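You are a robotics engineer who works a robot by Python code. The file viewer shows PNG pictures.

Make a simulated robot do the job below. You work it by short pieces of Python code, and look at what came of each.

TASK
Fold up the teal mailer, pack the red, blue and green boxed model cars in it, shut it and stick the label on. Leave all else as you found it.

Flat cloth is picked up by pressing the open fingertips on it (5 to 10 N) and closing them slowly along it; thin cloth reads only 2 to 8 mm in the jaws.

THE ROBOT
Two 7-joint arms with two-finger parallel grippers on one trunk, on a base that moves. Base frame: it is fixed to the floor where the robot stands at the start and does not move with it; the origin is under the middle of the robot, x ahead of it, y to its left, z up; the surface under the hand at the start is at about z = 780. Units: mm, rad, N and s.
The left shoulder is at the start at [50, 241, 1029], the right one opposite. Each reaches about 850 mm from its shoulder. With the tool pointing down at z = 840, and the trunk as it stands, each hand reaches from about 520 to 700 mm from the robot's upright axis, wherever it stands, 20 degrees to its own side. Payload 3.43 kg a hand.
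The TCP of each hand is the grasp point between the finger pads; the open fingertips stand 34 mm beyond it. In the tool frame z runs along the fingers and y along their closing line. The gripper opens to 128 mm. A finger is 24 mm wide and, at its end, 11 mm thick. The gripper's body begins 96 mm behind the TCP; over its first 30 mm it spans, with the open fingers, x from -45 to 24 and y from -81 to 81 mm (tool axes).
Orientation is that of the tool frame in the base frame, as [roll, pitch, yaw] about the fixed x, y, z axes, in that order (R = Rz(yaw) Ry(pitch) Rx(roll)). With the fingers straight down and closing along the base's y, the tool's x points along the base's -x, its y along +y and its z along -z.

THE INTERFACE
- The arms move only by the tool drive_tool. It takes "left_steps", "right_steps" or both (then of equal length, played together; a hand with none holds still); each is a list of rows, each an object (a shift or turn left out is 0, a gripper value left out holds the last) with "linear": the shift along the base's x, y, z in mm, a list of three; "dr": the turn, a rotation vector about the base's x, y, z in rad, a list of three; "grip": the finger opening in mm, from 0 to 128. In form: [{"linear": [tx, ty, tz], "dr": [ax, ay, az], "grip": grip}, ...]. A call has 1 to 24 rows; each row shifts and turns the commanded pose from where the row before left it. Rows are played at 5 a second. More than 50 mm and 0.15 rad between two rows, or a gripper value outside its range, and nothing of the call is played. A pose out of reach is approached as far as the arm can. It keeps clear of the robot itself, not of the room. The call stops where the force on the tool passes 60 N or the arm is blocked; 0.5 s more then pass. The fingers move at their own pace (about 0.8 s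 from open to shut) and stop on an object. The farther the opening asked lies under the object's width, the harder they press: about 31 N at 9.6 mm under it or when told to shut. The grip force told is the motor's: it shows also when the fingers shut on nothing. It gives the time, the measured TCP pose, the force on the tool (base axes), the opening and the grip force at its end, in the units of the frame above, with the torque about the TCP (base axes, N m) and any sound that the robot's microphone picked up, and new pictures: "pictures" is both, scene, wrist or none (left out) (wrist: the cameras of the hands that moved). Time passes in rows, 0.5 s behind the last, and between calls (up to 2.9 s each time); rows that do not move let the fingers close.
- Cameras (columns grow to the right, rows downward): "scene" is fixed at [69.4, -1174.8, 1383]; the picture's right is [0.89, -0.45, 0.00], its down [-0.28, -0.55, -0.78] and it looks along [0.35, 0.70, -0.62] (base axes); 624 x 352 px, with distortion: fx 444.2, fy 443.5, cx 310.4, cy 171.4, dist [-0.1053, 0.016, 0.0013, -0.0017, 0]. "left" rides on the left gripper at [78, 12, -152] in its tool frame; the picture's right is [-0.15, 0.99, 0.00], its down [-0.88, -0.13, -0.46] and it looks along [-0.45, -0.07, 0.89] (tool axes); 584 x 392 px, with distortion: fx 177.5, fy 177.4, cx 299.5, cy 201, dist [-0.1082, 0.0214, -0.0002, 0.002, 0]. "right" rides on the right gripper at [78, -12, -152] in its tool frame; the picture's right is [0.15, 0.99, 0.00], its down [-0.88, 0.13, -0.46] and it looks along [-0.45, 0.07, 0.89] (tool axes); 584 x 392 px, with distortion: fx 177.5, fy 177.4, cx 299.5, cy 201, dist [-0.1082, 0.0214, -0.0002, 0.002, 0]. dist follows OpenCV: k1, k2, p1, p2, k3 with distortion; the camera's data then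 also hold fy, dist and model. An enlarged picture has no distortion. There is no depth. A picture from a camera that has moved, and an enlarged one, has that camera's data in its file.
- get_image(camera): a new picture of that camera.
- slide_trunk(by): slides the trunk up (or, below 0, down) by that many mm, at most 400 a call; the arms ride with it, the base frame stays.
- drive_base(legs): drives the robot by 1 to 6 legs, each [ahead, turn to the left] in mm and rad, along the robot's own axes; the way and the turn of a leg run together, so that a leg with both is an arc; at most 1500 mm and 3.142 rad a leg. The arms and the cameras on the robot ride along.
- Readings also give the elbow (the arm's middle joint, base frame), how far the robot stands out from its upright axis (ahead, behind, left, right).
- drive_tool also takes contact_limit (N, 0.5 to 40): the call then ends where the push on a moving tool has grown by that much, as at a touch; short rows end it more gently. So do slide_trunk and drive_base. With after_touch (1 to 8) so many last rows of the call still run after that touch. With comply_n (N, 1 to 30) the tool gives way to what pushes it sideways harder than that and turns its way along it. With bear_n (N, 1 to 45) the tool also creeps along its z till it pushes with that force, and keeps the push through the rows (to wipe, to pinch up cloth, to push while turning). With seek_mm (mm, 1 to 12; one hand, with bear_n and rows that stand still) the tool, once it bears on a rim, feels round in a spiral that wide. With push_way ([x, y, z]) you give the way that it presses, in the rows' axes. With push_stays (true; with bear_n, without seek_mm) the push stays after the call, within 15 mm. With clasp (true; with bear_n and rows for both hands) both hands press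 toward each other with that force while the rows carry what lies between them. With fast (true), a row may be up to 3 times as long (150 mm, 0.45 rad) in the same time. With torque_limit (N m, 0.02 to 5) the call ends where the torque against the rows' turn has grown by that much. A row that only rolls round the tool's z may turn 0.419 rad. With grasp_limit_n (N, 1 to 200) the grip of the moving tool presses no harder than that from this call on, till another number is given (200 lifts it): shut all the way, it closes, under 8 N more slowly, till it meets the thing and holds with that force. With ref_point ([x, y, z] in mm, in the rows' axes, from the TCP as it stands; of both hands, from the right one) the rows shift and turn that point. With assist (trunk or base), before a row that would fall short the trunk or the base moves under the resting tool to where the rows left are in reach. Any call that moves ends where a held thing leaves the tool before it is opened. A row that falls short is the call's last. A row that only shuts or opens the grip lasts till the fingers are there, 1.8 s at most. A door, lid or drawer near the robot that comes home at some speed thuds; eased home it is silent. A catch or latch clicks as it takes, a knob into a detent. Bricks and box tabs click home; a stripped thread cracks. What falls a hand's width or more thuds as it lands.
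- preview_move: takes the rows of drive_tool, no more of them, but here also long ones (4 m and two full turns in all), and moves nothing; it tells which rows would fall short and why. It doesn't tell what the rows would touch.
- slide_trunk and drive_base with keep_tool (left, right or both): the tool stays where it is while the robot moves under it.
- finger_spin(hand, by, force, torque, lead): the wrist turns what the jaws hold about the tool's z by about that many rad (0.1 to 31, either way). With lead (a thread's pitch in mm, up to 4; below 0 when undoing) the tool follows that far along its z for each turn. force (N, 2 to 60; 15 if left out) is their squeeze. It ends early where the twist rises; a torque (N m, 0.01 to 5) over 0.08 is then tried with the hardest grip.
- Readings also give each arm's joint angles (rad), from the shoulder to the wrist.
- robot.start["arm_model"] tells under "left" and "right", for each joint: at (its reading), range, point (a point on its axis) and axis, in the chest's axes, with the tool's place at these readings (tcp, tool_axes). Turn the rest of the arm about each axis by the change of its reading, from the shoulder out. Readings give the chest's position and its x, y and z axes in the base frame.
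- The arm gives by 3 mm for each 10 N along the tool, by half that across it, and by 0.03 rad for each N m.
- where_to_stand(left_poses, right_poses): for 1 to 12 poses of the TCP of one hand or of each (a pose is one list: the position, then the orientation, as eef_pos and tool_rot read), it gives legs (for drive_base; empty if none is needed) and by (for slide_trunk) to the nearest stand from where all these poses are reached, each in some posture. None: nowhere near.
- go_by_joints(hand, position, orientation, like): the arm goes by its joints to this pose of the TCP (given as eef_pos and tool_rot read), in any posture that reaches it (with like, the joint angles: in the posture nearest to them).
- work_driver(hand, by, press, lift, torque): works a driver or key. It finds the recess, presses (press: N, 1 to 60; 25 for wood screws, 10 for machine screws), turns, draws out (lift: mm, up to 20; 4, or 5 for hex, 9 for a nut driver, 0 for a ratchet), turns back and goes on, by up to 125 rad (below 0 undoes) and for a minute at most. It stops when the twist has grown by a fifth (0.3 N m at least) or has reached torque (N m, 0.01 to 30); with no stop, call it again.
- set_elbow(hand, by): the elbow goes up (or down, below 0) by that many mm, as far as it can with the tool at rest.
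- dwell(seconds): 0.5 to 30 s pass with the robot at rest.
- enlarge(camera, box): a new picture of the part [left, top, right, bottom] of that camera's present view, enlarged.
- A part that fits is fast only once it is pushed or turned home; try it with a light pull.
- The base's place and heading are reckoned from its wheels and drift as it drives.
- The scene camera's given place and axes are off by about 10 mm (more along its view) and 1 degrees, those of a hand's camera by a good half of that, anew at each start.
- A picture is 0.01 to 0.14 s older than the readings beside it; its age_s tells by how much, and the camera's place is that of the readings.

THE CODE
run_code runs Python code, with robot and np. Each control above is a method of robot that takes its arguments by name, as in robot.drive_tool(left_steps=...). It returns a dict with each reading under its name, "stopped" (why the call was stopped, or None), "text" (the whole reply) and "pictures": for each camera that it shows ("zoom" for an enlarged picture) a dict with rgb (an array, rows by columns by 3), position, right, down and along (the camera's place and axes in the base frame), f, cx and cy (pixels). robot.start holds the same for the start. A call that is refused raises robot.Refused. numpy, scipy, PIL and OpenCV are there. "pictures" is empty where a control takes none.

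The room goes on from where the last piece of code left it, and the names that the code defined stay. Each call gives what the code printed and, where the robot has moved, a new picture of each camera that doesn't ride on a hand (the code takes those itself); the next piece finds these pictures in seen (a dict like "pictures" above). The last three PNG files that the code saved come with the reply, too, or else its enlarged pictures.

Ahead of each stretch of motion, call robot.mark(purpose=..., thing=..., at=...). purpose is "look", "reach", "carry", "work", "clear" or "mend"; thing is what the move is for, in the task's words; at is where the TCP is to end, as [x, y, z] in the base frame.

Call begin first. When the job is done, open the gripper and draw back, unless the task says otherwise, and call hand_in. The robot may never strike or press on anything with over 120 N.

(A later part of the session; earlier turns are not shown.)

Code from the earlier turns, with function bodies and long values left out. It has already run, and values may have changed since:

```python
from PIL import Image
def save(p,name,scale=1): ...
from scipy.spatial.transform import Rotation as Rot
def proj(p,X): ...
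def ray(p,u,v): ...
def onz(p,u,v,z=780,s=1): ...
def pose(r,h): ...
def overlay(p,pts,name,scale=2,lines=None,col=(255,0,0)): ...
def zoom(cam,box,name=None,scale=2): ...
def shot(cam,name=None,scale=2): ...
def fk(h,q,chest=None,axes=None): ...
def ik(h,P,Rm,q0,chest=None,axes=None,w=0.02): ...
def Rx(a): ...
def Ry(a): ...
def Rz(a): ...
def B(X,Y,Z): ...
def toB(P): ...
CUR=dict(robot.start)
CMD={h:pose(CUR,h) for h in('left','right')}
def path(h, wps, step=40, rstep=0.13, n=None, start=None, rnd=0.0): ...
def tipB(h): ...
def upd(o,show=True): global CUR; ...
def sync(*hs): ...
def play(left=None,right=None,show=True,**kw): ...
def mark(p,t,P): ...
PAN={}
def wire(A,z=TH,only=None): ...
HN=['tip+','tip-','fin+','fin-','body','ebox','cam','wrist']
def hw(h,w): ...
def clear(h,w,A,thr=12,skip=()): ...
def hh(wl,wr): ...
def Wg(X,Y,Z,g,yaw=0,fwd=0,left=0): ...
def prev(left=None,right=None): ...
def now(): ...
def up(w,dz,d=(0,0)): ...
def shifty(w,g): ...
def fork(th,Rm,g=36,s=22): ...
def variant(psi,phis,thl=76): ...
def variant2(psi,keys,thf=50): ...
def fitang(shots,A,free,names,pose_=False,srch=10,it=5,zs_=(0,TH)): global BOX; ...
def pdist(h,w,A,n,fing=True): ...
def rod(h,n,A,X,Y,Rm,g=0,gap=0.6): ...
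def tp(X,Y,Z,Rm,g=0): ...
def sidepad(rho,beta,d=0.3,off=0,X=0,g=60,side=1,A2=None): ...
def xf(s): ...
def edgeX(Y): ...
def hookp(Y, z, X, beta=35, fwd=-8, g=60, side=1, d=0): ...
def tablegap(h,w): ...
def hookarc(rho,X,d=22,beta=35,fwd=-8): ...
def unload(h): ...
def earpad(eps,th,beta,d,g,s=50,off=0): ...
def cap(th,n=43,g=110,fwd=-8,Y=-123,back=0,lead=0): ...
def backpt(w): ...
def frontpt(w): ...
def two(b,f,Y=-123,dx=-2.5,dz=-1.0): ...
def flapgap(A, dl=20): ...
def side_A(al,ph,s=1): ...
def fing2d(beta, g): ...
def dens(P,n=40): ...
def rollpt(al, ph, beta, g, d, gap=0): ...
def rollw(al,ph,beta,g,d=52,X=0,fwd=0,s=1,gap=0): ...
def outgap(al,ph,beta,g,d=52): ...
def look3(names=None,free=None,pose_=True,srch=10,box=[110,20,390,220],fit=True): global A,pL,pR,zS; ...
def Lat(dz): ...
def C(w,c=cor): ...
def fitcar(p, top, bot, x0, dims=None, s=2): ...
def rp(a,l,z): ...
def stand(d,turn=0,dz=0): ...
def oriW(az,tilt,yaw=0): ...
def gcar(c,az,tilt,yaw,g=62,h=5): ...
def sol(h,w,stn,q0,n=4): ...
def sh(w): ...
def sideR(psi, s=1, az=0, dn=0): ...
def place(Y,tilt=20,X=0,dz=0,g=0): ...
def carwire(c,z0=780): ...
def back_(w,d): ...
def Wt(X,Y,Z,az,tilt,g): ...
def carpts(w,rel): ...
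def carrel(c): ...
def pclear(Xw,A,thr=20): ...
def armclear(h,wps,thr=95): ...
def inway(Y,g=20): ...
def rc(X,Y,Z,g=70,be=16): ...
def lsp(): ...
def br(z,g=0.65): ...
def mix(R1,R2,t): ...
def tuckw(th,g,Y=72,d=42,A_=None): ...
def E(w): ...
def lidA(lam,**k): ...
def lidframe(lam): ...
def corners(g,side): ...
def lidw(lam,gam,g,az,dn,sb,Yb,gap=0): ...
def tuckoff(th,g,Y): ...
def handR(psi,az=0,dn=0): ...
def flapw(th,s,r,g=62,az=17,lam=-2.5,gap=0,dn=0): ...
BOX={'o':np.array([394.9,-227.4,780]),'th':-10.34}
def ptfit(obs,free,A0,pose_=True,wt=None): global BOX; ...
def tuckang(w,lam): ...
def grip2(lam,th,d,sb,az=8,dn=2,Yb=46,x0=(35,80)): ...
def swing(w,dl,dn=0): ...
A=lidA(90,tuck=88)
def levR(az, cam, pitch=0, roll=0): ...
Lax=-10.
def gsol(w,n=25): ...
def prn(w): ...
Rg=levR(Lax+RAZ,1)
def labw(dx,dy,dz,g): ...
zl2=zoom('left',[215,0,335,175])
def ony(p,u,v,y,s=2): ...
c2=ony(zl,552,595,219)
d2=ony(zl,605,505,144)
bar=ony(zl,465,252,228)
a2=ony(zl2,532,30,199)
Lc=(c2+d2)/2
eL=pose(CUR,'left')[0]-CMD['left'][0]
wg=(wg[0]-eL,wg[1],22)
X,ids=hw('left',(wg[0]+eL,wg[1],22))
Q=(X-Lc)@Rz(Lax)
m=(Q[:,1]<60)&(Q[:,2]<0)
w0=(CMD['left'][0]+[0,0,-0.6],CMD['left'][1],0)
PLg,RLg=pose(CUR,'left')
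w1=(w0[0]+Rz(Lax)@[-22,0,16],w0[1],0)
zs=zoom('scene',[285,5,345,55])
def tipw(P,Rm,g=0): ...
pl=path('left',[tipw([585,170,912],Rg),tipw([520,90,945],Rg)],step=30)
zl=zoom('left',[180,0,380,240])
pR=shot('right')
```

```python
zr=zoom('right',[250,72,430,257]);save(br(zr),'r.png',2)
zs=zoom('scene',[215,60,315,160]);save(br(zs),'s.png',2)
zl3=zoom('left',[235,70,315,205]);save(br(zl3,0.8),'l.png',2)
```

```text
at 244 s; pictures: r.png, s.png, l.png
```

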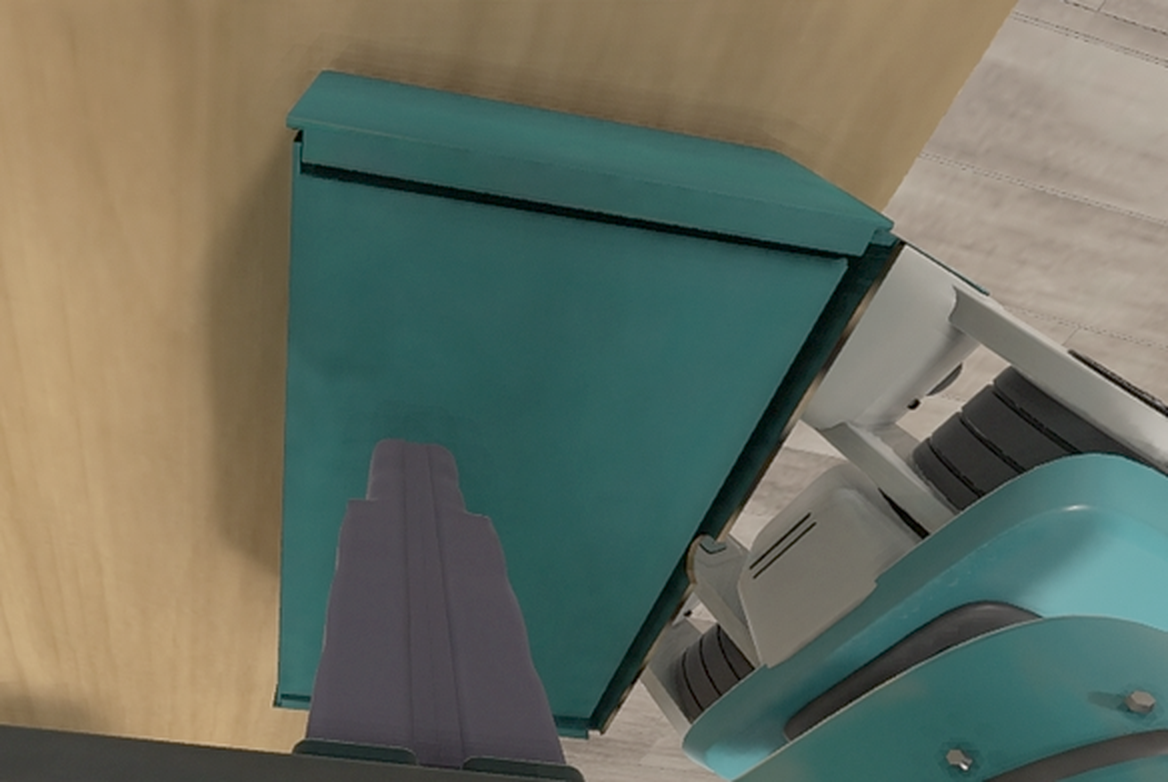

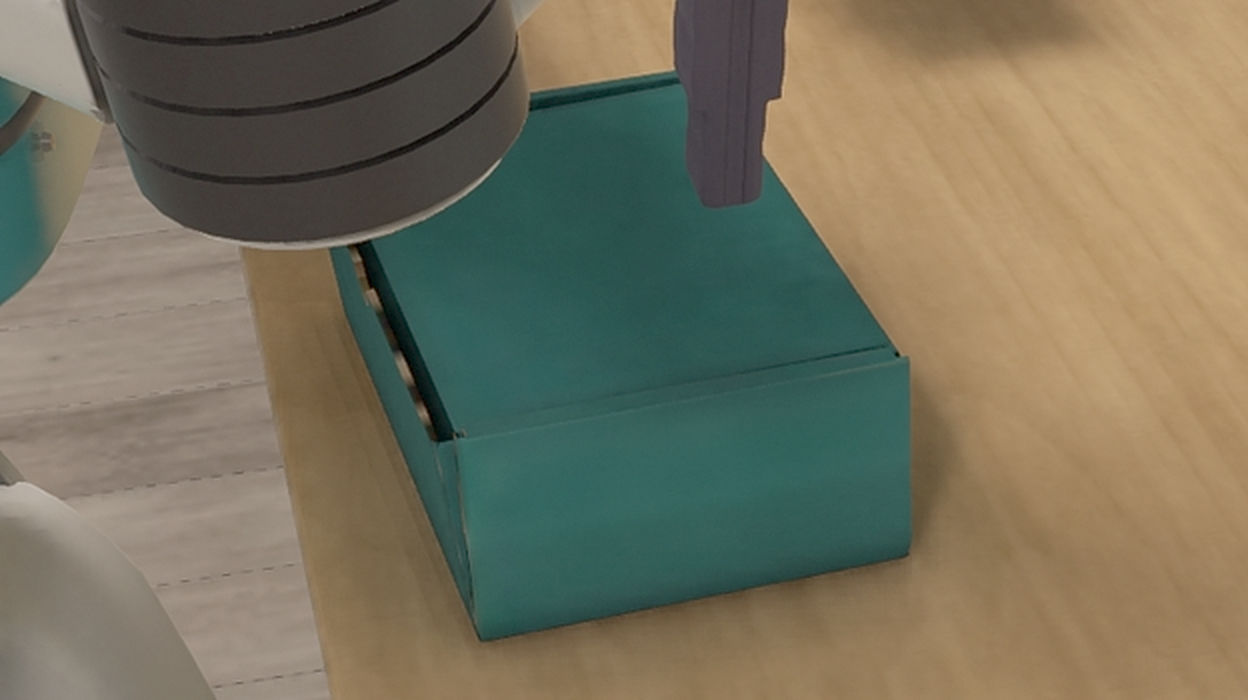

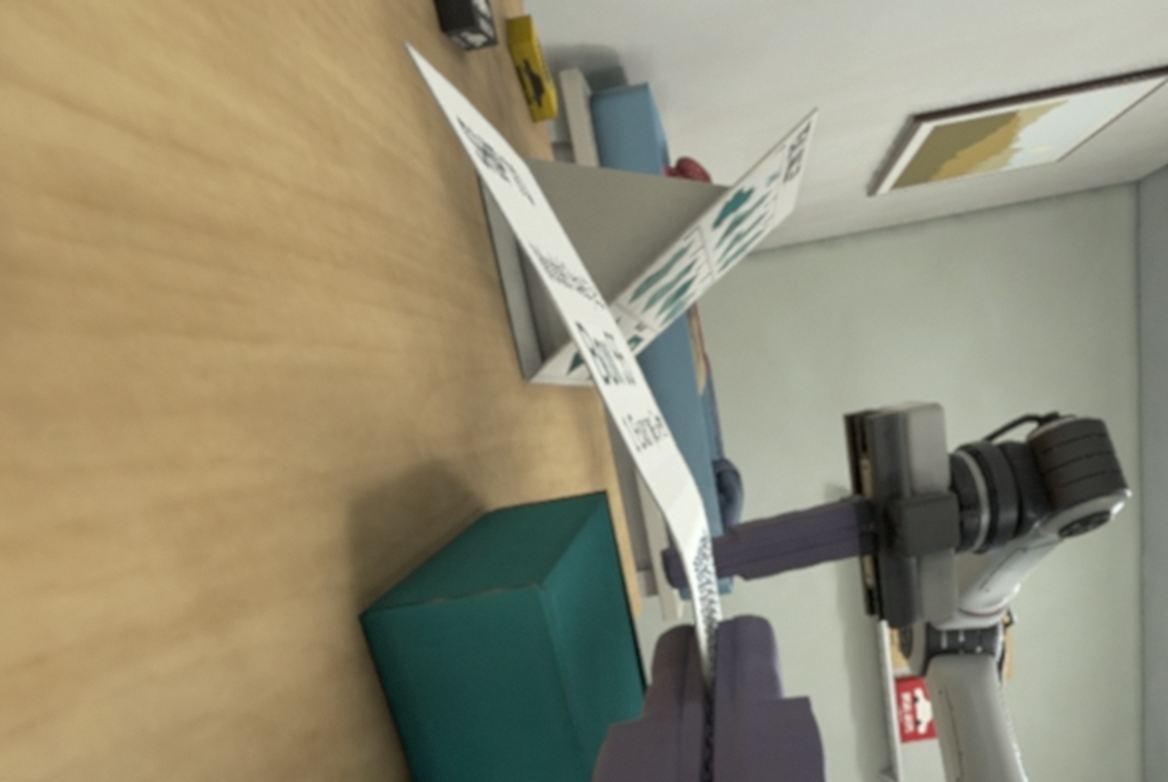

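```python
pr=shot('right','r.png');pl_=shot('left','l.png');ps=shot('scene','s.png')
print(PAN['lid'],PAN.keys())
```

```text
('back', (154.8, 0), (0, -1, 0), [(154.8, -109.3), (303.5, -109.3), (303.5, 109.3), (154.8, 109.3)]) dict_keys(['base', 'front', 'back', 'lid', 'tuck', 'feL', 'beL', 'oL', 'sL', 'iL', 'dL', 'feR', 'beR', 'oR', 'sR', 'iR', 'dR'])
at 244 s; pictures: r.png, l.png, s.png
```

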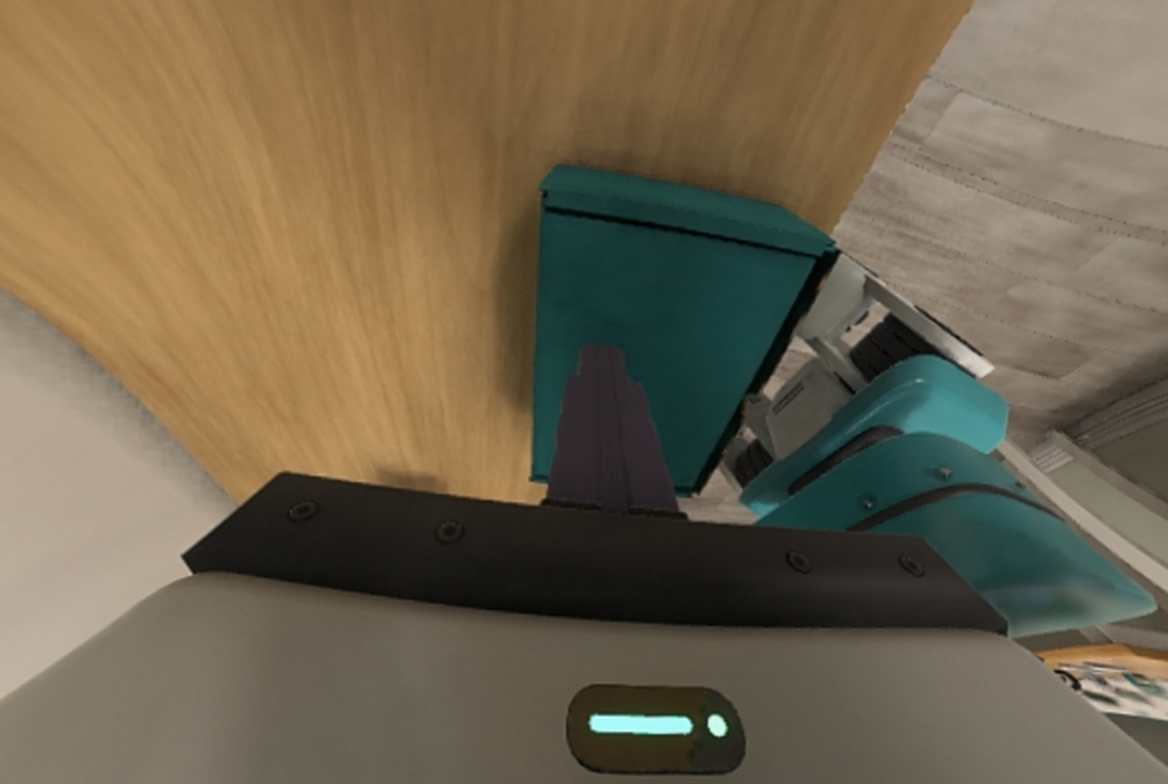

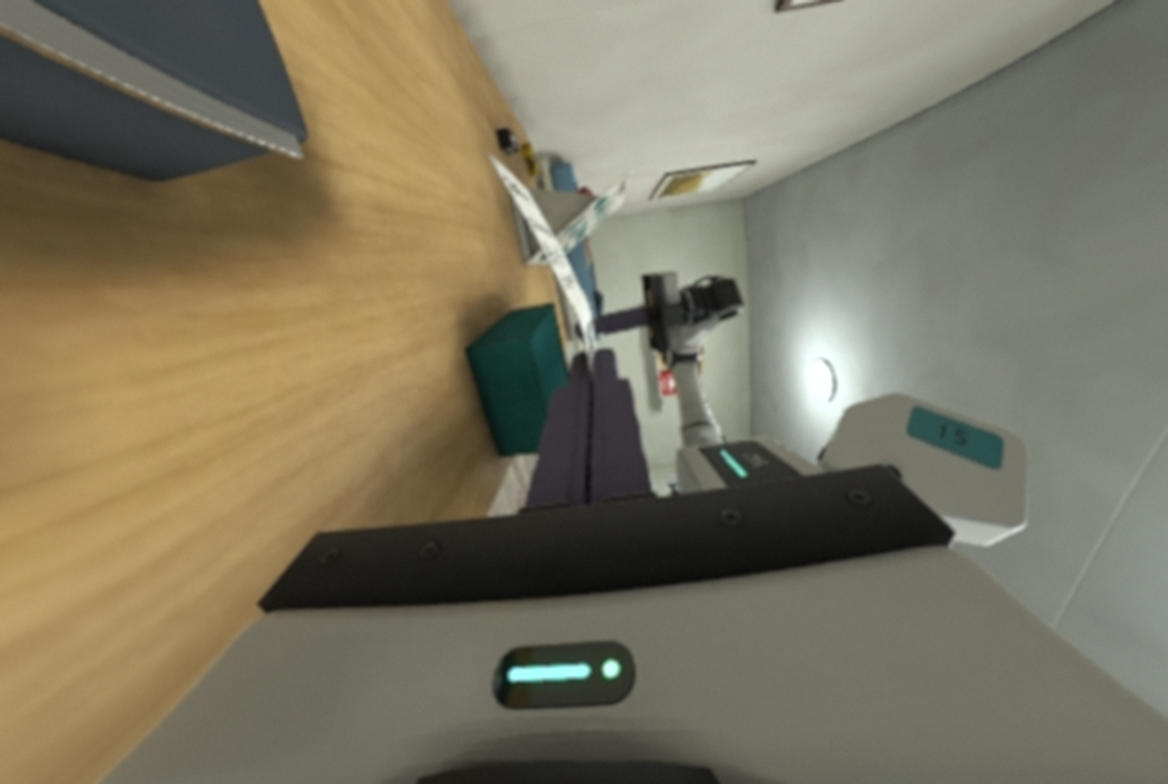

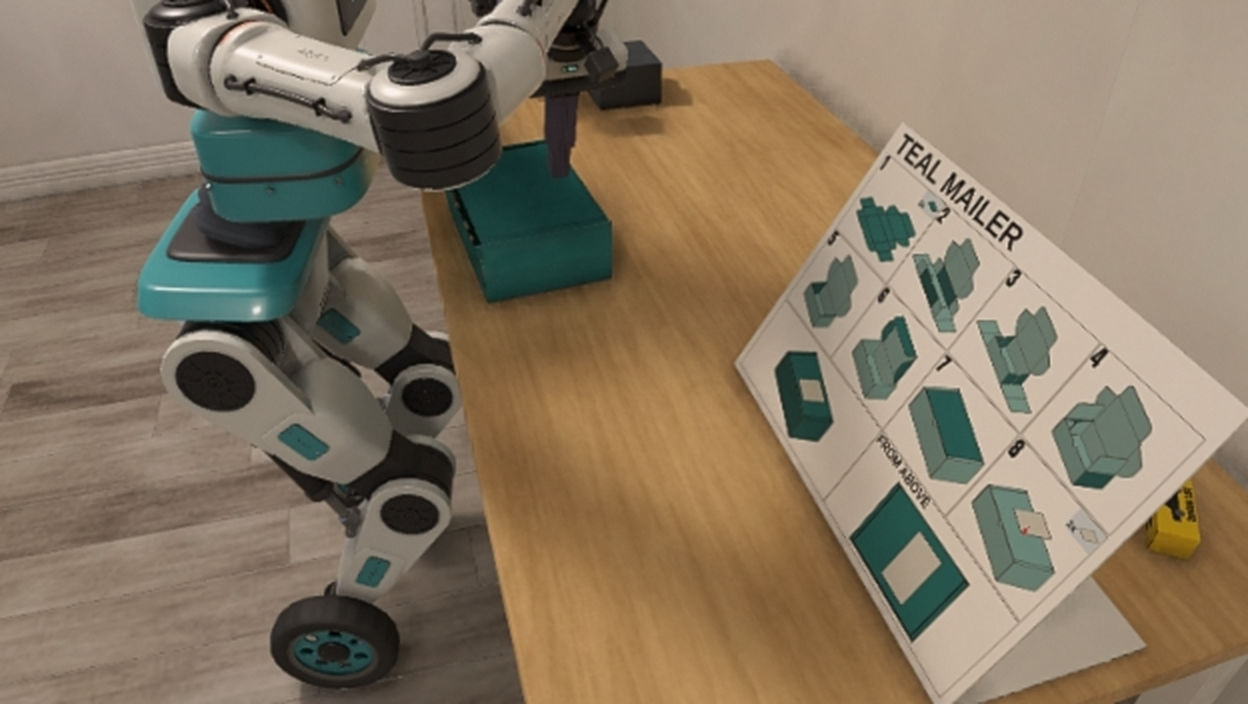

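```python
zc=zoom('scene',[400,210,520,330],'zc.png')
Al=dict(A)
overlay(zr,None,'ozr.png',2,lines=wire(Al,only=['lid','oR','sR','oL','sL','front']))
overlay(zs,None,'ozs.png',2,lines=wire(Al,only=['lid','oR','sR','oL','sL','front']))
print(PAN['oR'],PAN['sR'],PAN['front'])
```

```text
('base', (0, -119.8), (-1, 0, 0), [(-77.4, -119.8), (-77.4, -199.9), (77.4, -199.9), (77.4, -119.8)]) ('oR', (0, -199.5), (-1, 0, 0), [(-73, -199.5), (-73, -205.5), (73, -205.5), (73, -199.5)]) ('base', (-76, 0), (0, 1, 0), [(-76, -117.9), (-154.8, -117.9), (-154.8, 117.9), (-76, 117.9)])
at 244 s; pictures: zc.png, ozr.png, ozs.png
```

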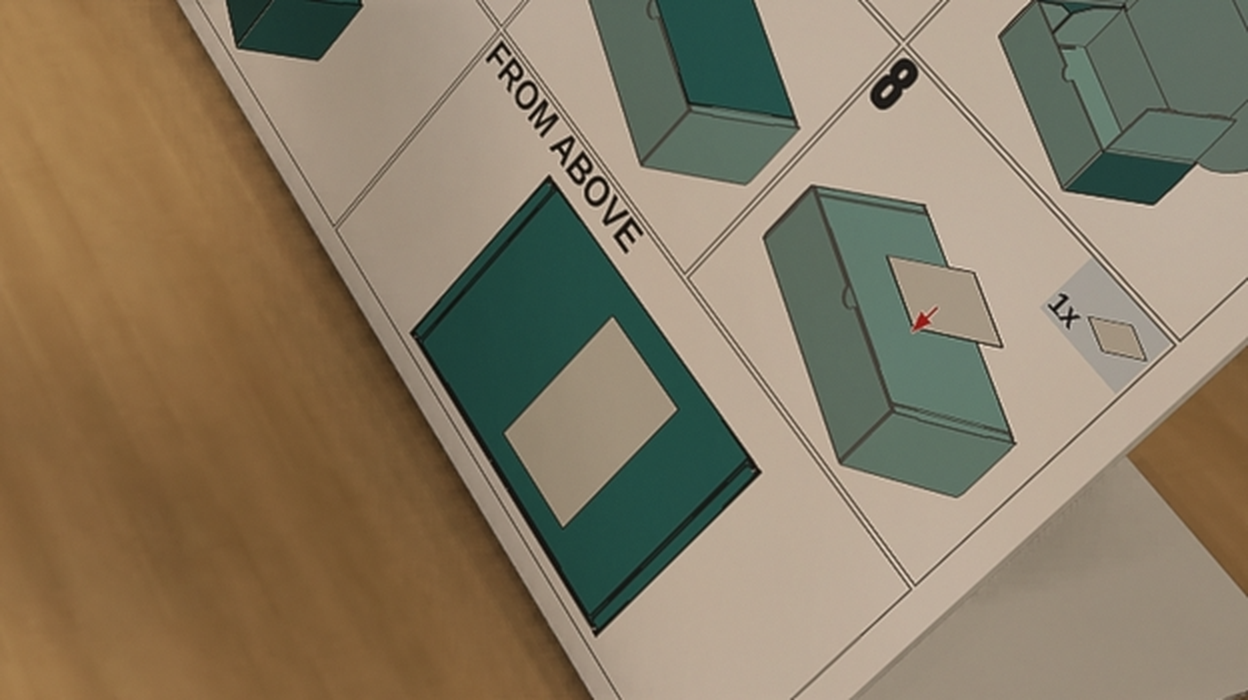

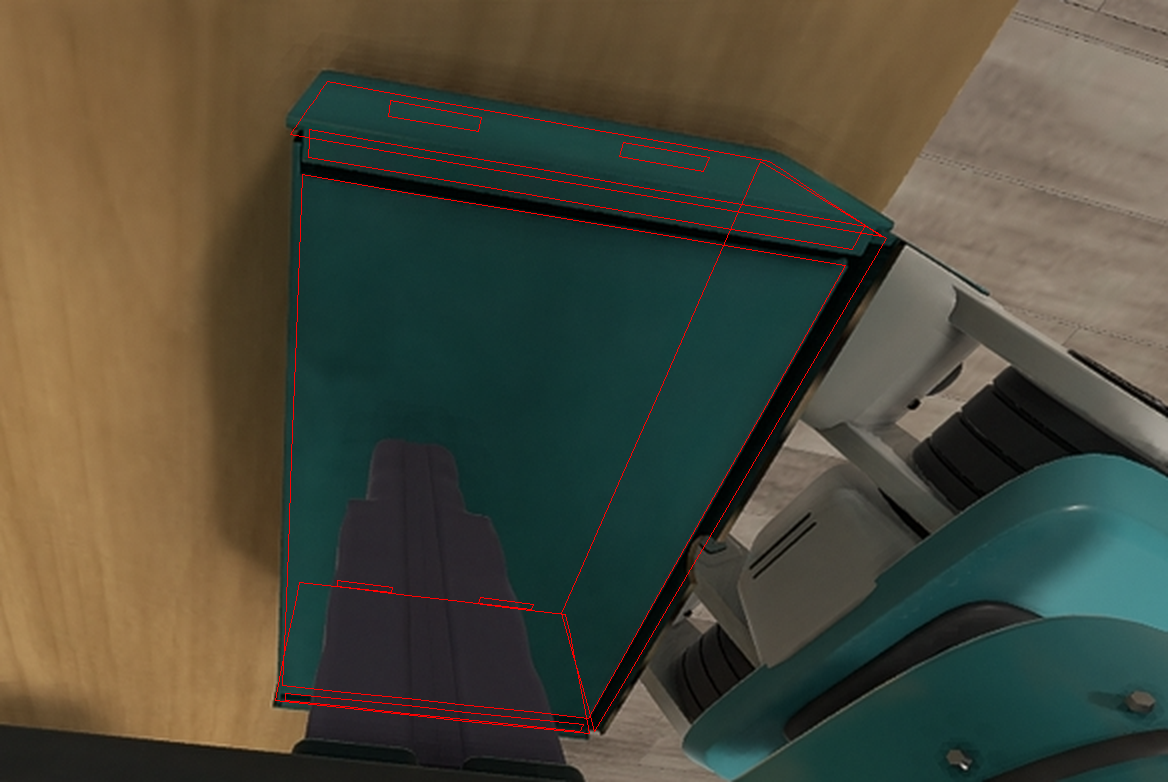

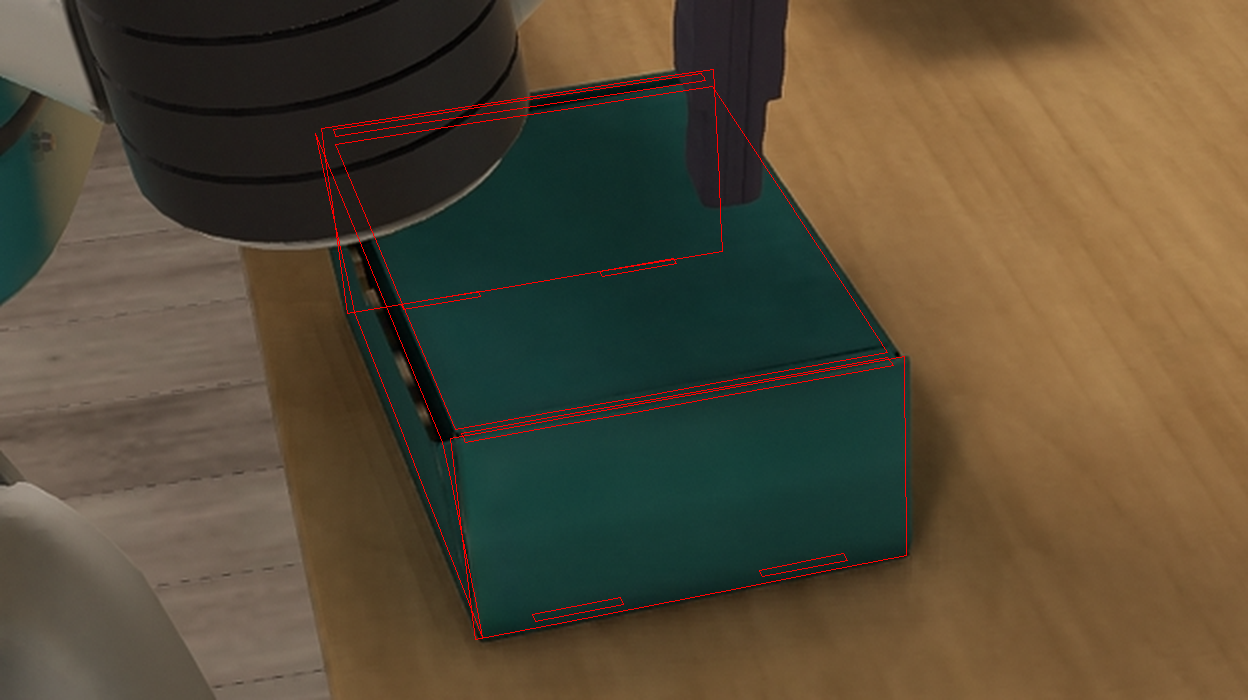

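```python
import cv2
src=np.float32([(550,178),(760,472),(597,634),(413,332)]);dst=np.float32([(78,121),(78,-121),(-78,-121),(-78,121)])
H=cv2.getPerspectiveTransform(src,dst)
print(cv2.perspectiveTransform(np.float32([[(613,317),(677,409),(563,527),(505,433)]]),H).round(1))
# lid corners as seen now
for uv in[(848,261),(300,174)]: print(toB(onz(zr,*uv,860,2)).round(1))
print(tipB('left'),tipB('right'))
print(PLg,RLg.round(3),Lc)
zl=zoom('left',[220,50,340,200],'zl.png')
```

```text
[[[ 56.9  17.3]
  [ 56.7 -56.7]
  [-58.1 -56.9]
  [-57.8  17.2]]]
[ -73.4 -111.    80. ]
[  75.  -109.7   80. ]
[ 99.4 331.  166.6] [ 36.9 -45.2 116.8]
[636.3 210.6 855.7] [[ 1.  -0.  -0.1]
 [-0.1  0.  -1. ]
 [ 0.   1.   0. ]] [629.1 181.5 855.2]
at 244 s; pictures: zl.png
```

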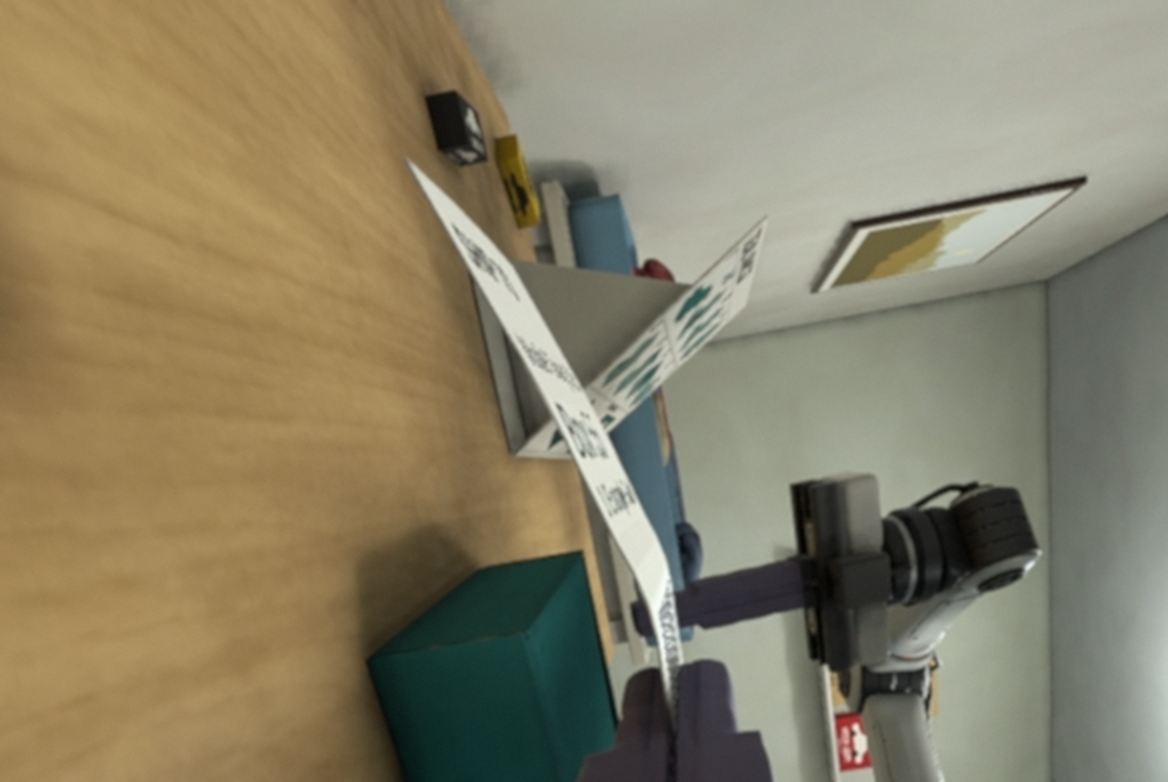

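```python
zc1=zoom('scene',[415,235,495,325]);zc2=zoom('scene',[375,165,435,230]);zc3=zoom('scene',[475,235,545,305])
# card plane from its corners in the scene picture (scale 2)
cs=np.array([(735,365),(903,122),(1250,408),(938,703)],float)
print([np.round(onz(ps,*cs[i],780,2),1) for i in(0,3)])
def rect(z,quad,W,H,name):
    # quad: scene px (scale 2) of top-left, top-right, bottom-right, bottom-left
    q=[]
    for u,v in quad:
        d=ray(ps,(u+.5)/2-.5,(v+.5)/2-.5);q.append(proj(z,np.array(ps['position'])+800*d)[0])
    Hm=cv2.getPerspectiveTransform(np.float32(q),np.float32([(0,0),(W,0),(W,H),(0,H)]))
    return cv2.warpPerspective(np.asarray(z['rgb']).astype('uint8'),Hm,(W,H),flags=cv2.INTER_CUBIC)
quad=[cs[1],cs[2],cs[3],cs[0]]
ims=[rect(z,quad,2400,1900,None) for z in(zc1,zc2,zc3)]
im=np.max(ims,0)
Image.fromarray(im[600:1900,:]).resize((1600,867)).save('card.png')
save(zc2,'zc2.png',2);save(zc1,'zc1.png',2)
```

```text
[array([ 495.7, -556.6,  780. ]), array([ 425.2, -962.7,  780. ])]
at 244 s; pictures: card.png, zc2.png, zc1.png
```

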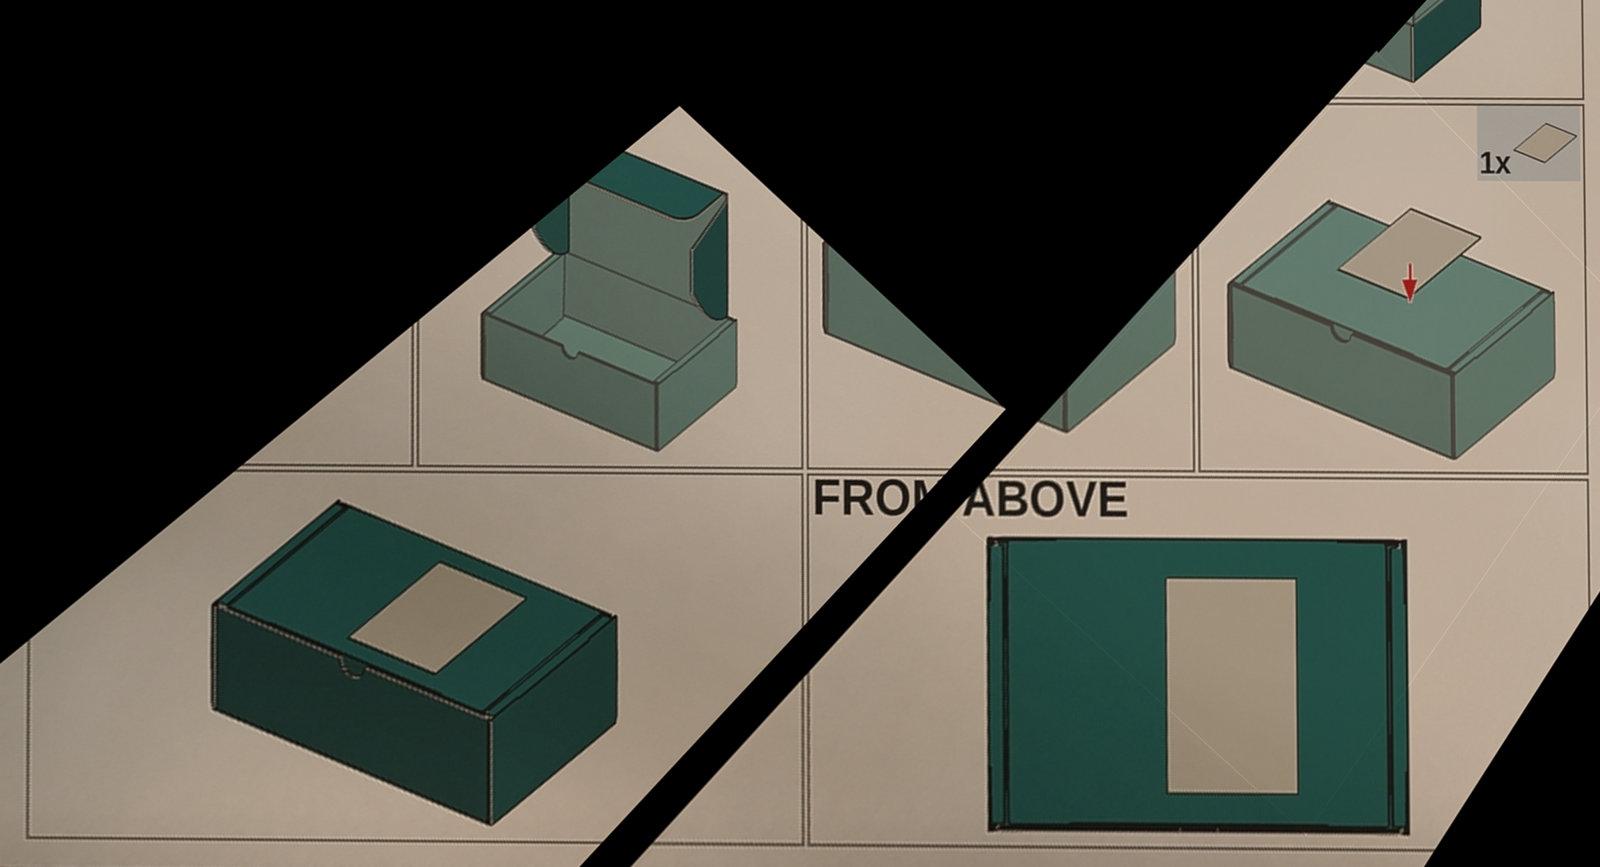

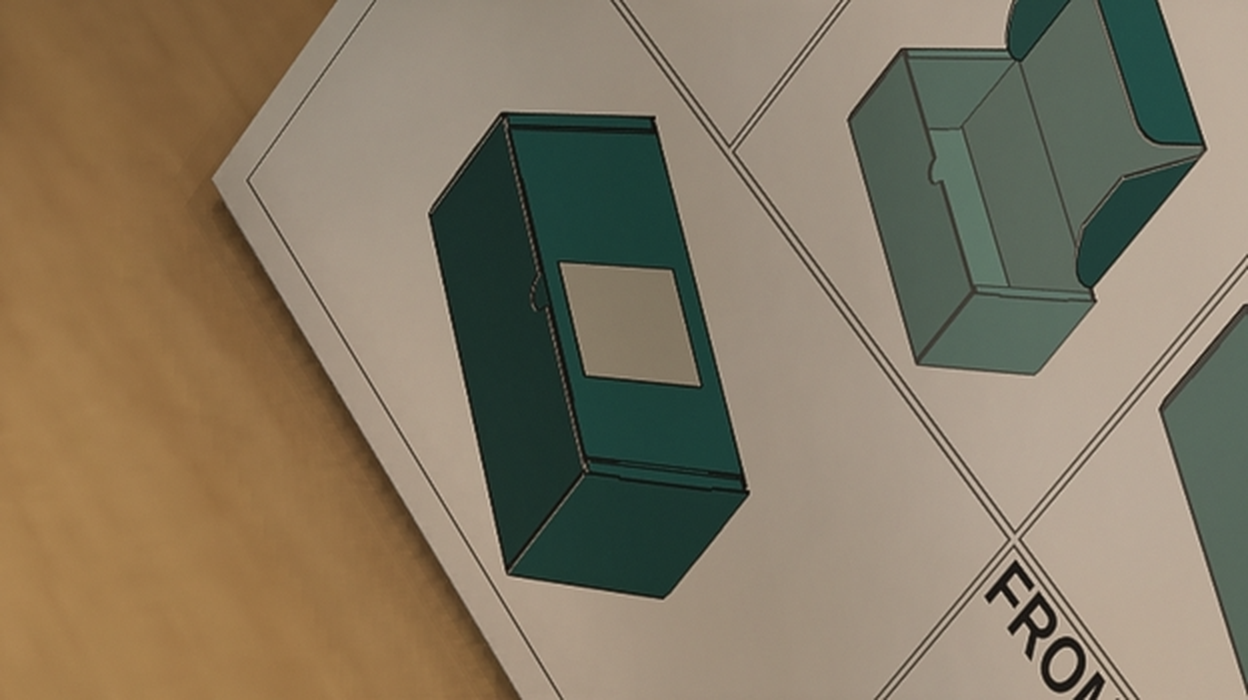

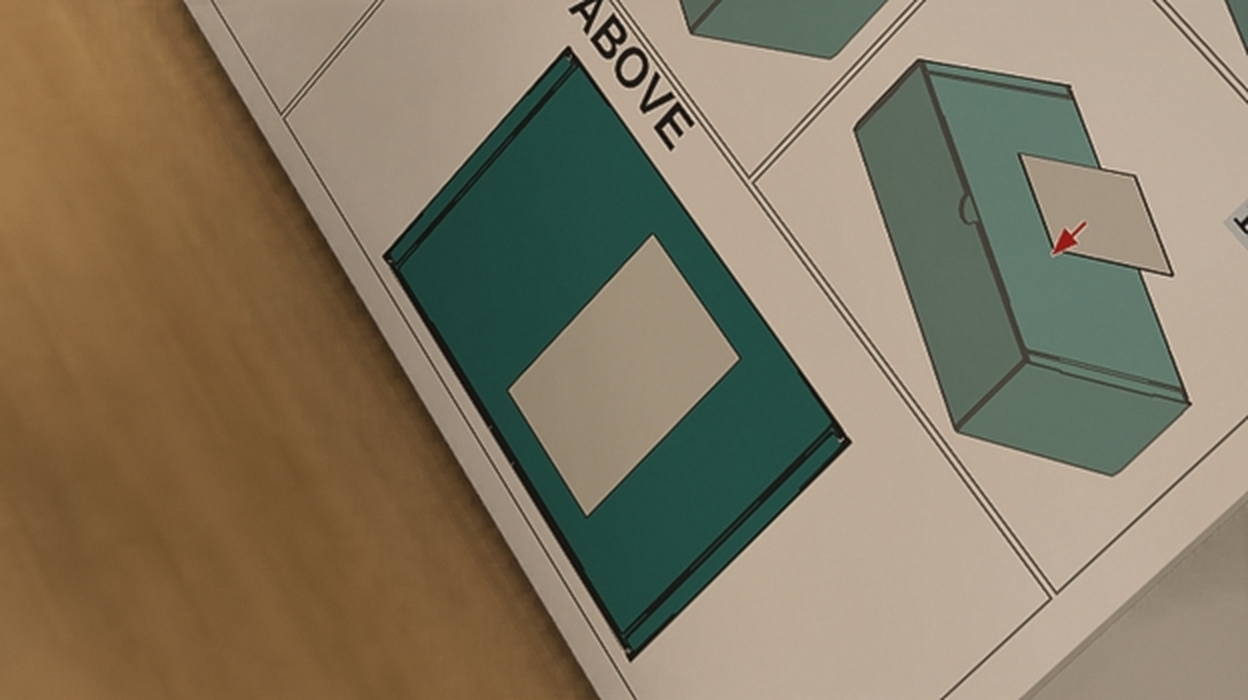

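```python
print(HN)
Rl0=RLg.T@Rz(-10);pl0=RLg.T@(Lc-PLg)   # label frame (near-edge centre) in the left tool frame
print(Rl0.round(3),pl0.round(1))
LL,LW,LH=113,75,30
def labpts(P,Rm,droop=20):
    a=np.radians(droop);b=LL-LH
    Q=np.array([(0,LW/2,0),(LH,LW/2,0),(LH+b*np.cos(a),LW/2,-b*np.sin(a)),(LH+b*np.cos(a),-LW/2,-b*np.sin(a)),(LH,-LW/2,0),(0,-LW/2,0)])
    return P+(pl0+Q@Rl0.T)@Rm.T
def lay(phi,dz,X0=-56.5,Y0=-57.5,yaw=0,g=0,psi=0):
    Rl=Rz(BOX['th']+yaw)@Rx(phi)@Ry(psi);Rm=Rl@Rl0.T
    ph=B(X0+LH,Y0,80.5+dz)   # hinge end on the -Y edge
    pc=ph-Rl@np.array([LH,-LW/2,0])
    return (pc-Rm@pl0,Rm,g)
Ac={**A,'front':83}
for phi in(22,25,28,31):
    for dz in(1,6,12):
        w=lay(phi,dz);print(phi,dz,toB(w[0]+34*w[1][:,2]).round(1),clear('left',w,Ac,14))
```

```text
['tip+', 'tip-', 'fin+', 'fin-', 'body', 'ebox', 'cam', 'wrist']
[[ 1.   0.1  0. ]
 [-0.   0.   1. ]
 [ 0.1 -1.   0. ]] [-5.  -0.6 29.6]
22 1 [-51.  -26.6  94.6] {'front': ('body', 1.0), 'lid': ('tip-', 2.4), 'tuck': ('tip-', 9.9), 'feL': ('body', 2.4), 'oL': ('body', 0.0), 'sL': ('body', 0.0), 'iL': ('body', 2.5), 'dL': ('body', 8.8)}
22 6 [-51.  -26.6  99.6] {'front': ('body', 5.4), 'lid': ('tip-', 7.4), 'tuck': ('tip-', 12.9), 'feL': ('body', 7.2), 'oL': ('body', 4.0), 'sL': ('body', 2.9), 'iL': ('body', 5.0), 'dL': ('body', 10.7)}
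22 12 [-51.  -26.6 105.6] {'front': ('body', 11.4), 'lid': ('body', 12.9), 'feL': ('body', 12.9), 'oL': ('body', 9.9), 'sL': ('body', 8.9), 'iL': ('body', 10.6)}
25 1 [-51.  -27.3  96.2] {'front': ('body', 9.5), 'lid': ('tip-', 4.1), 'tuck': ('tip-', 10.8), 'feL': ('body', 11.2), 'oL': ('body', 8.1), 'sL': ('body', 7.1), 'iL': ('body', 8.8), 'dL': ('body', 13.4)}
25 6 [-51.  -27.3 101.2] {'lid': ('tip-', 9.1), 'oL': ('body', 13.1), 'sL': ('body', 12.1), 'iL': ('body', 13.7)}
25 12 [-51.  -27.3 107.2] {}
28 1 [-51.  -28.1  97.8] {'lid': ('tip-', 5.9), 'tuck': ('tip-', 11.8)}
28 6 [-51.  -28.1 102.8] {'lid': ('tip-', 10.9)}
28 12 [-51.  -28.1 108.8] {}
31 1 [-51.  -29.   99.3] {'lid': ('tip-', 7.6), 'tuck': ('tip-', 13.1)}
31 6 [-51.  -29.  104.3] {'lid': ('tip-', 12.6)}
31 12 [-51.  -29.  110.3] {}
at 244 s; pictures: none, as the robot has not moved
```

```python
PHI=25
wh=lay(PHI,36)
w1=up(lay(PHI*0.6,62),0,(25,150))
w2=up(lay(PHI,44),0,(0,45))
pl=path('left',[E(w1),E(w2),E(wh)],step=42)
for tl in(0,5,10):
    prr=path('right',[Wg(15,-63,128,0,90,0,tl),Wg(15,-63,84,0,90,0,tl)])
    print(tl,end=' ');prev(right=prr)
prr=path('right',[Wg(15,-63,128,0,90,0,0)],n=len(pl))
prev(left=pl+path('left',[E(lay(PHI,1))],start=pl[-1]),right=prr)
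for a,b in zip(pl,prr):
    q=toB(labpts(a[0]+eL,a[1]))
    print(toB(a[0]+34*a[1][:,2]).round(0),'label low',q[:,2].min().round(0),clear('left',a,Ac,20),prn(a),hh(a,b))
print(hh(lay(PHI,1),Wg(15,-63,84,0,90,0,0)))
```

```text
0 4 rows: every row is in reach
5 3 rows: every row is in reach
10 2 rows: every row is in reach
11 rows: left hand would fall short: row 5, 6, 7, 8, 9, 10 (row 5: joint 4 at its end (1 is at the shoulder); short by 27.0 mm and 0.035 rad; the last pose is in reach with the trunk moved by 50.0 mm; with assist the robot looks for a place from which the rows are in reach)
[ 78. 293. 163.] label low 133.0 {} (105, 93) (330, 'tip-', 'tip-')
[ 57. 259. 160.] label low 129.0 {} (121, 105) (297, 'tip-', 'tip-')
[ 37. 225. 158.] label low 126.0 {} (139, 120) (265, 'tip+', 'tip+')
[ 16. 191. 155.] label low 122.0 {} (158, 138) (233, 'tip+', 'tip+')
[ -5. 157. 153.] label low 119.0 {} (181, 163) (202, 'tip+', 'tip+')
[-25. 124. 151.] label low 115.0 {} (209, 191) (171, 'tip+', 'fin+')
[-35.  86. 146.] label low 109.0 {} (231, 217) (135, 'tip+', 'fin+')
[-44.  47. 142.] label low 104.0 {} (257, 247) (101, 'tip+', 'fin+')
[-51.   9. 137.] label low 98.0 {} (286, 280) (71, 'tip+', 'fin+')
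[-51. -30. 130.] label low 91.0 {} (304, 302) (47, 'tip+', 'tip+')
(47, 'tip+', 'fin+')
at 244 s; pictures: scene
```

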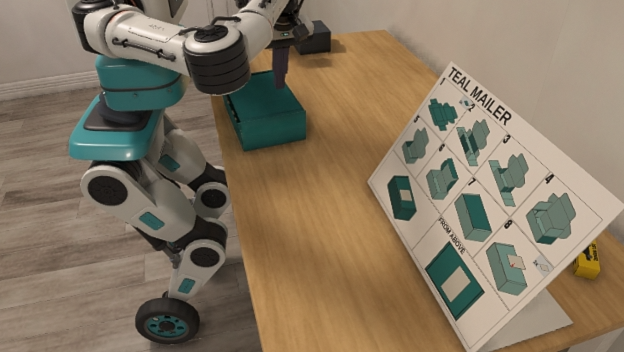

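```python
am=robot.start['arm_model']['left'];print(am)
def eul(w): return list(map(float,np.r_[w[0],Rot.from_matrix(w[1]).as_euler('xyz')]))
wl=lay(PHI,1);wo=up(wl,12,(-28,4));wb=up(lay(12,45),0,(-10,110))
o=robot.where_to_stand(left_poses=[eul(w) for w in(w1,w2,wh,wl,wo,wb)],right_poses=[eul(Wg(x,y,z,0,90,0,0)) for x,y,z in((15,-63,128),(15,-63,82),(-45,-20,82),(45,-20,82))]);print(o['text'])
```

```text
{'at': [1.92702, -0.04922, -1.42646, 1.18595, -1.28037, 1.8127, -1.84359], 'range': [[-1.15192, 2.96706], [-0.40143, 2.56563], [-2.56563, 2.56563], [0.03491, 2.51327], [-2.86234, 2.86234], [-2.00713, 2.00713], [-3.00197, 3.00197]], 'point': [[50.0, 176.8, 0.0], [50.0, 241.2, 0.0], [137.1, 236.6, 32.4], [338.3, 206.1, 110.3], [381.6, 122.9, 138.9], [435.2, -67.7, 187.9], [435.2, -67.7, 132.9]], 'axis': [[0.0, -1.0, 0.0], [-0.3487, 0.0, 0.9372], [-0.9361, 0.0492, -0.3482], [0.3384, -0.1437, -0.93], [-0.2627, 0.9346, -0.24], [0.9627, 0.2707, 0.0006], [-0.0007, 0.0003, 1.0]], 'slides': [False, False, False, False, False, False, False], 'tcp': [435.3, -67.8, -48.1], 'tool_axes': [[-1.0, -0.0014, -0.0007], [-0.0014, 1.0, -0.0003], [0.0007, -0.0003, -1.0]]}
legs: [[-75.0, 0.0]]
by: 100.0
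at 244 s; pictures: scene
```

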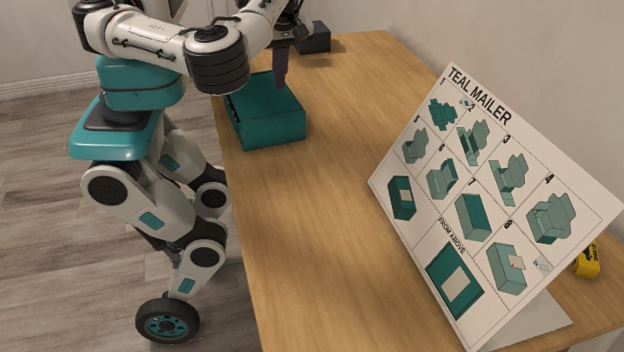

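```python
S=now()
def chk(h,ws,dz=0,back=0):
    q=np.array(CUR[h+'_joint angles']);C=np.array(S[0],float)+[0,0,dz]-back*np.array([.9263,-.3768,0])
    for w in ws:
        q,e1,e2=ik(h,w[0],w[1],q,C,*S[1:]);pts=fk(h,q,C,*S[1:])[2]
        print(toB(w[0]+34*w[1][:,2]).round(0),q.round(2),round(e1,1),round(e2,3),'d',round(np.linalg.norm(pts[5]-pts[1])),'elbow',pts[3].round(0))
seq=pl+[wl,wo,up(lay(18,25),0,(-25,50)),wb]
for dz in(80,110):
    print('dz',dz);chk('left',seq,dz)
chk('right',[Wg(x,y,z,0,90,0,0) for x,y,z in((15,-63,128),(15,-63,82),(-45,-20,82),(45,-20,82))],100)
```

```text
dz 80
[ 78. 293. 163.] [ 1.2  1.6 -2.1  1.9  0.2  1.1 -1. ] 0.0 0.0 d 392 elbow [ 363.  450. 1185.]
[ 57. 259. 160.] [ 1.2  1.6 -2.1  2.   0.2  0.9 -1. ] 0.0 0.0 d 356 elbow [ 358.  452. 1187.]
[ 37. 225. 158.] [ 1.2  1.6 -2.1  2.2  0.2  0.7 -1.1] 0.0 0.0 d 321 elbow [ 360.  451. 1186.]
[ 16. 191. 155.] [ 1.2  1.6 -2.1  2.3  0.3  0.6 -1.2] 0.0 0.0 d 288 elbow [ 369.  447. 1181.]
[ -5. 157. 153.] [ 1.1  1.5 -2.1  2.4  0.6  0.4 -1.5] 0.0 0.0 d 258 elbow [ 388.  438. 1170.]
[-25. 124. 151.] [ 0.9  1.4 -2.   2.5  1.2  0.2 -2.2] 0.1 0.001 d 232 elbow [ 410.  423. 1148.]
[-35.  86. 146.] [ 1.1  1.2 -2.2  2.5  1.9  0.3 -2.8] 6.6 0.036 d 232 elbow [ 462.  378. 1129.]
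[-44.  47. 142.] [ 1.3  0.9 -2.4  2.5  2.3  0.6 -3. ] 9.9 0.048 d 232 elbow [ 522.  298. 1133.]
[-51.   9. 137.] [ 1.5  0.6 -2.4  2.5  2.5  0.9 -3. ] 6.9 0.025 d 232 elbow [ 556.  199. 1154.]
[-51. -30. 130.] [ 1.5  0.4 -2.3  2.4  2.7  0.9 -3. ] 0.0 0.0 d 249 elbow [ 558.  145. 1154.]
[-51. -27.  96.] [ 1.4  0.4 -2.4  2.4  2.6  0.9 -3. ] 0.0 0.0 d 272 elbow [ 553.  150. 1127.]
[-79. -23. 108.] [ 1.4  0.3 -2.4  2.4  2.6  1.1 -3. ] 0.0 0.0 d 251 elbow [ 551.  127. 1125.]
[-76.  24. 116.] [ 1.3  0.5 -2.5  2.5  2.2  1.  -2.9] 0.0 0.0 d 243 elbow [ 548.  200. 1114.]
[-61.  85. 133.] [ 1.3  1.  -2.5  2.5  1.7  0.7 -2.7] 0.0 0.0 d 243 elbow [ 498.  334. 1123.]
dz 110
[ 78. 293. 163.] [ 1.1  1.5 -2.1  1.8  0.3  1.1 -1.1] 0.0 0.0 d 411 elbow [ 385.  440. 1203.]
[ 57. 259. 160.] [ 1.1  1.6 -2.1  1.9  0.3  0.9 -1.1] 0.0 0.0 d 376 elbow [ 381.  442. 1205.]
[ 37. 225. 158.] [ 1.1  1.6 -2.1  2.1  0.3  0.8 -1.2] 0.0 0.0 d 342 elbow [ 382.  441. 1203.]
[ 16. 191. 155.] [ 1.1  1.5 -2.1  2.2  0.4  0.6 -1.4] 0.0 0.0 d 310 elbow [ 391.  436. 1197.]
[ -5. 157. 153.] [ 1.   1.4 -2.1  2.3  0.7  0.4 -1.6] 0.0 0.0 d 282 elbow [ 404.  427. 1184.]
[-25. 124. 151.] [ 0.8  1.4 -1.9  2.4  1.1  0.3 -2.1] 0.1 0.001 d 258 elbow [ 415.  415. 1159.]
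[-35.  86. 146.] [ 1.1  1.1 -2.2  2.5  2.   0.4 -2.9] 0.1 0.001 d 244 elbow [ 462.  373. 1144.]
[-44.  47. 142.] [ 1.3  0.8 -2.4  2.5  2.3  0.7 -3. ] 0.0 0.0 d 239 elbow [ 530.  277. 1157.]
[-51.   9. 137.] [ 1.4  0.5 -2.4  2.5  2.5  0.9 -3. ] 0.0 0.0 d 245 elbow [ 554.  193. 1166.]
[-51. -30. 130.] [ 1.4  0.4 -2.4  2.4  2.6  0.9 -3. ] 0.0 0.0 d 270 elbow [ 553.  149. 1157.]
[-51. -27.  96.] [ 1.3  0.4 -2.4  2.3  2.5  0.9 -3. ] 0.0 0.0 d 295 elbow [ 547.  154. 1133.]
[-79. -23. 108.] [ 1.3  0.3 -2.4  2.3  2.5  1.  -3. ] 0.0 0.0 d 275 elbow [ 545.  135. 1129.]
[-76.  24. 116.] [ 1.3  0.5 -2.5  2.4  2.1  1.  -2.8] 0.0 0.0 d 270 elbow [ 541.  201. 1123.]
[-61.  85. 133.] [ 1.2  0.9 -2.5  2.4  1.6  0.8 -2.6] 0.0 0.0 d 271 elbow [ 503.  318. 1137.]
[ 15. -63. 128.] [ 1.5  0.7 -1.6  2.1  1.5 -1.5 -0.3] 0.0 0.0 d 325 elbow [ 239. -546. 1197.]
[ 15. -63.  82.] [ 1.4  0.7 -1.7  2.1  1.4 -1.4 -0.4] 0.0 0.0 d 333 elbow [ 239. -543. 1174.]
[-45. -20.  82.] [ 1.4  0.6 -1.7  2.3  1.3 -1.5 -0.1] 0.0 0.0 d 285 elbow [ 259. -527. 1162.]
[ 45. -20.  82.] [ 1.4  0.5 -1.7  2.   1.4 -1.5 -0.3] 0.0 0.0 d 369 elbow [ 280. -509. 1168.]
at 244 s; pictures: none, as the robot has not moved
```

```python
mark('carry','label',wh[0])
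o=robot.slide_trunk(by=105,keep_tool='both');upd(o,True);sync()
print(tipB('left'),tipB('right'))
def mk(w1,w2):
    return path('left',[E(w1),E(w2),E(wh)],step=40)
for nm,(a,b) in {'a':(up(lay(15,62),0,(25,150)),up(lay(PHI,44),0,(0,45))),'b':(up(lay(10,55),0,(70,150)),up(lay(20,42),0,(20,40))),'c':(up(lay(25,55),0,(80,150)),up(lay(25,42),0,(20,40)))}.items():
    pl=mk(a,b);print(nm,end=' ');prev(left=pl+path('left',[E(wl),E(wo),E(wb)],start=pl[-1]))
```

```text
t 246.6 stopped: None
  left tipB [ 98.9 331.1 166.9] F [-0.6, 0.3, -0.4] M [0.01, 0.02, 0.01] open 0.2 31.6 err [1.1 4.  1.8] 0.005
  right tipB [ 37.3 -46.2 116.4] F [-0.2, -0.4, 0.2] M [-0.02, -0.03, -0.01] open 0.2 14.0 err [-0.6 -0.7  0.5] 0.015
  > stops so far: 1, the hardest at 74 N
[ 98.9 331.1 166.9] [ 37.3 -46.2 116.4]
a 16 rows: left hand would fall short: row 13, 14, 15, 16 (row 13: the arm would meet the robot's body; short by 14.0 mm and 0.0 rad; another posture of the arm reaches the last pose; with assist the robot looks for a place from which the rows are in reach)
b 15 rows: left hand would fall short: row 12, 13, 14, 15 (row 12: the arm would meet the robot's body; short by 14.0 mm and 0.0 rad; another posture of the arm reaches the last pose; with assist the robot looks for a place from which the rows are in reach)
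c 15 rows: left hand would fall short: row 12 (row 12: the arm would meet the robot's body; short by 16.0 mm and 0.0 rad; another posture of the arm reaches the last pose; with assist the robot looks for a place from which the rows are in reach)
at 247 s; pictures: scene
```

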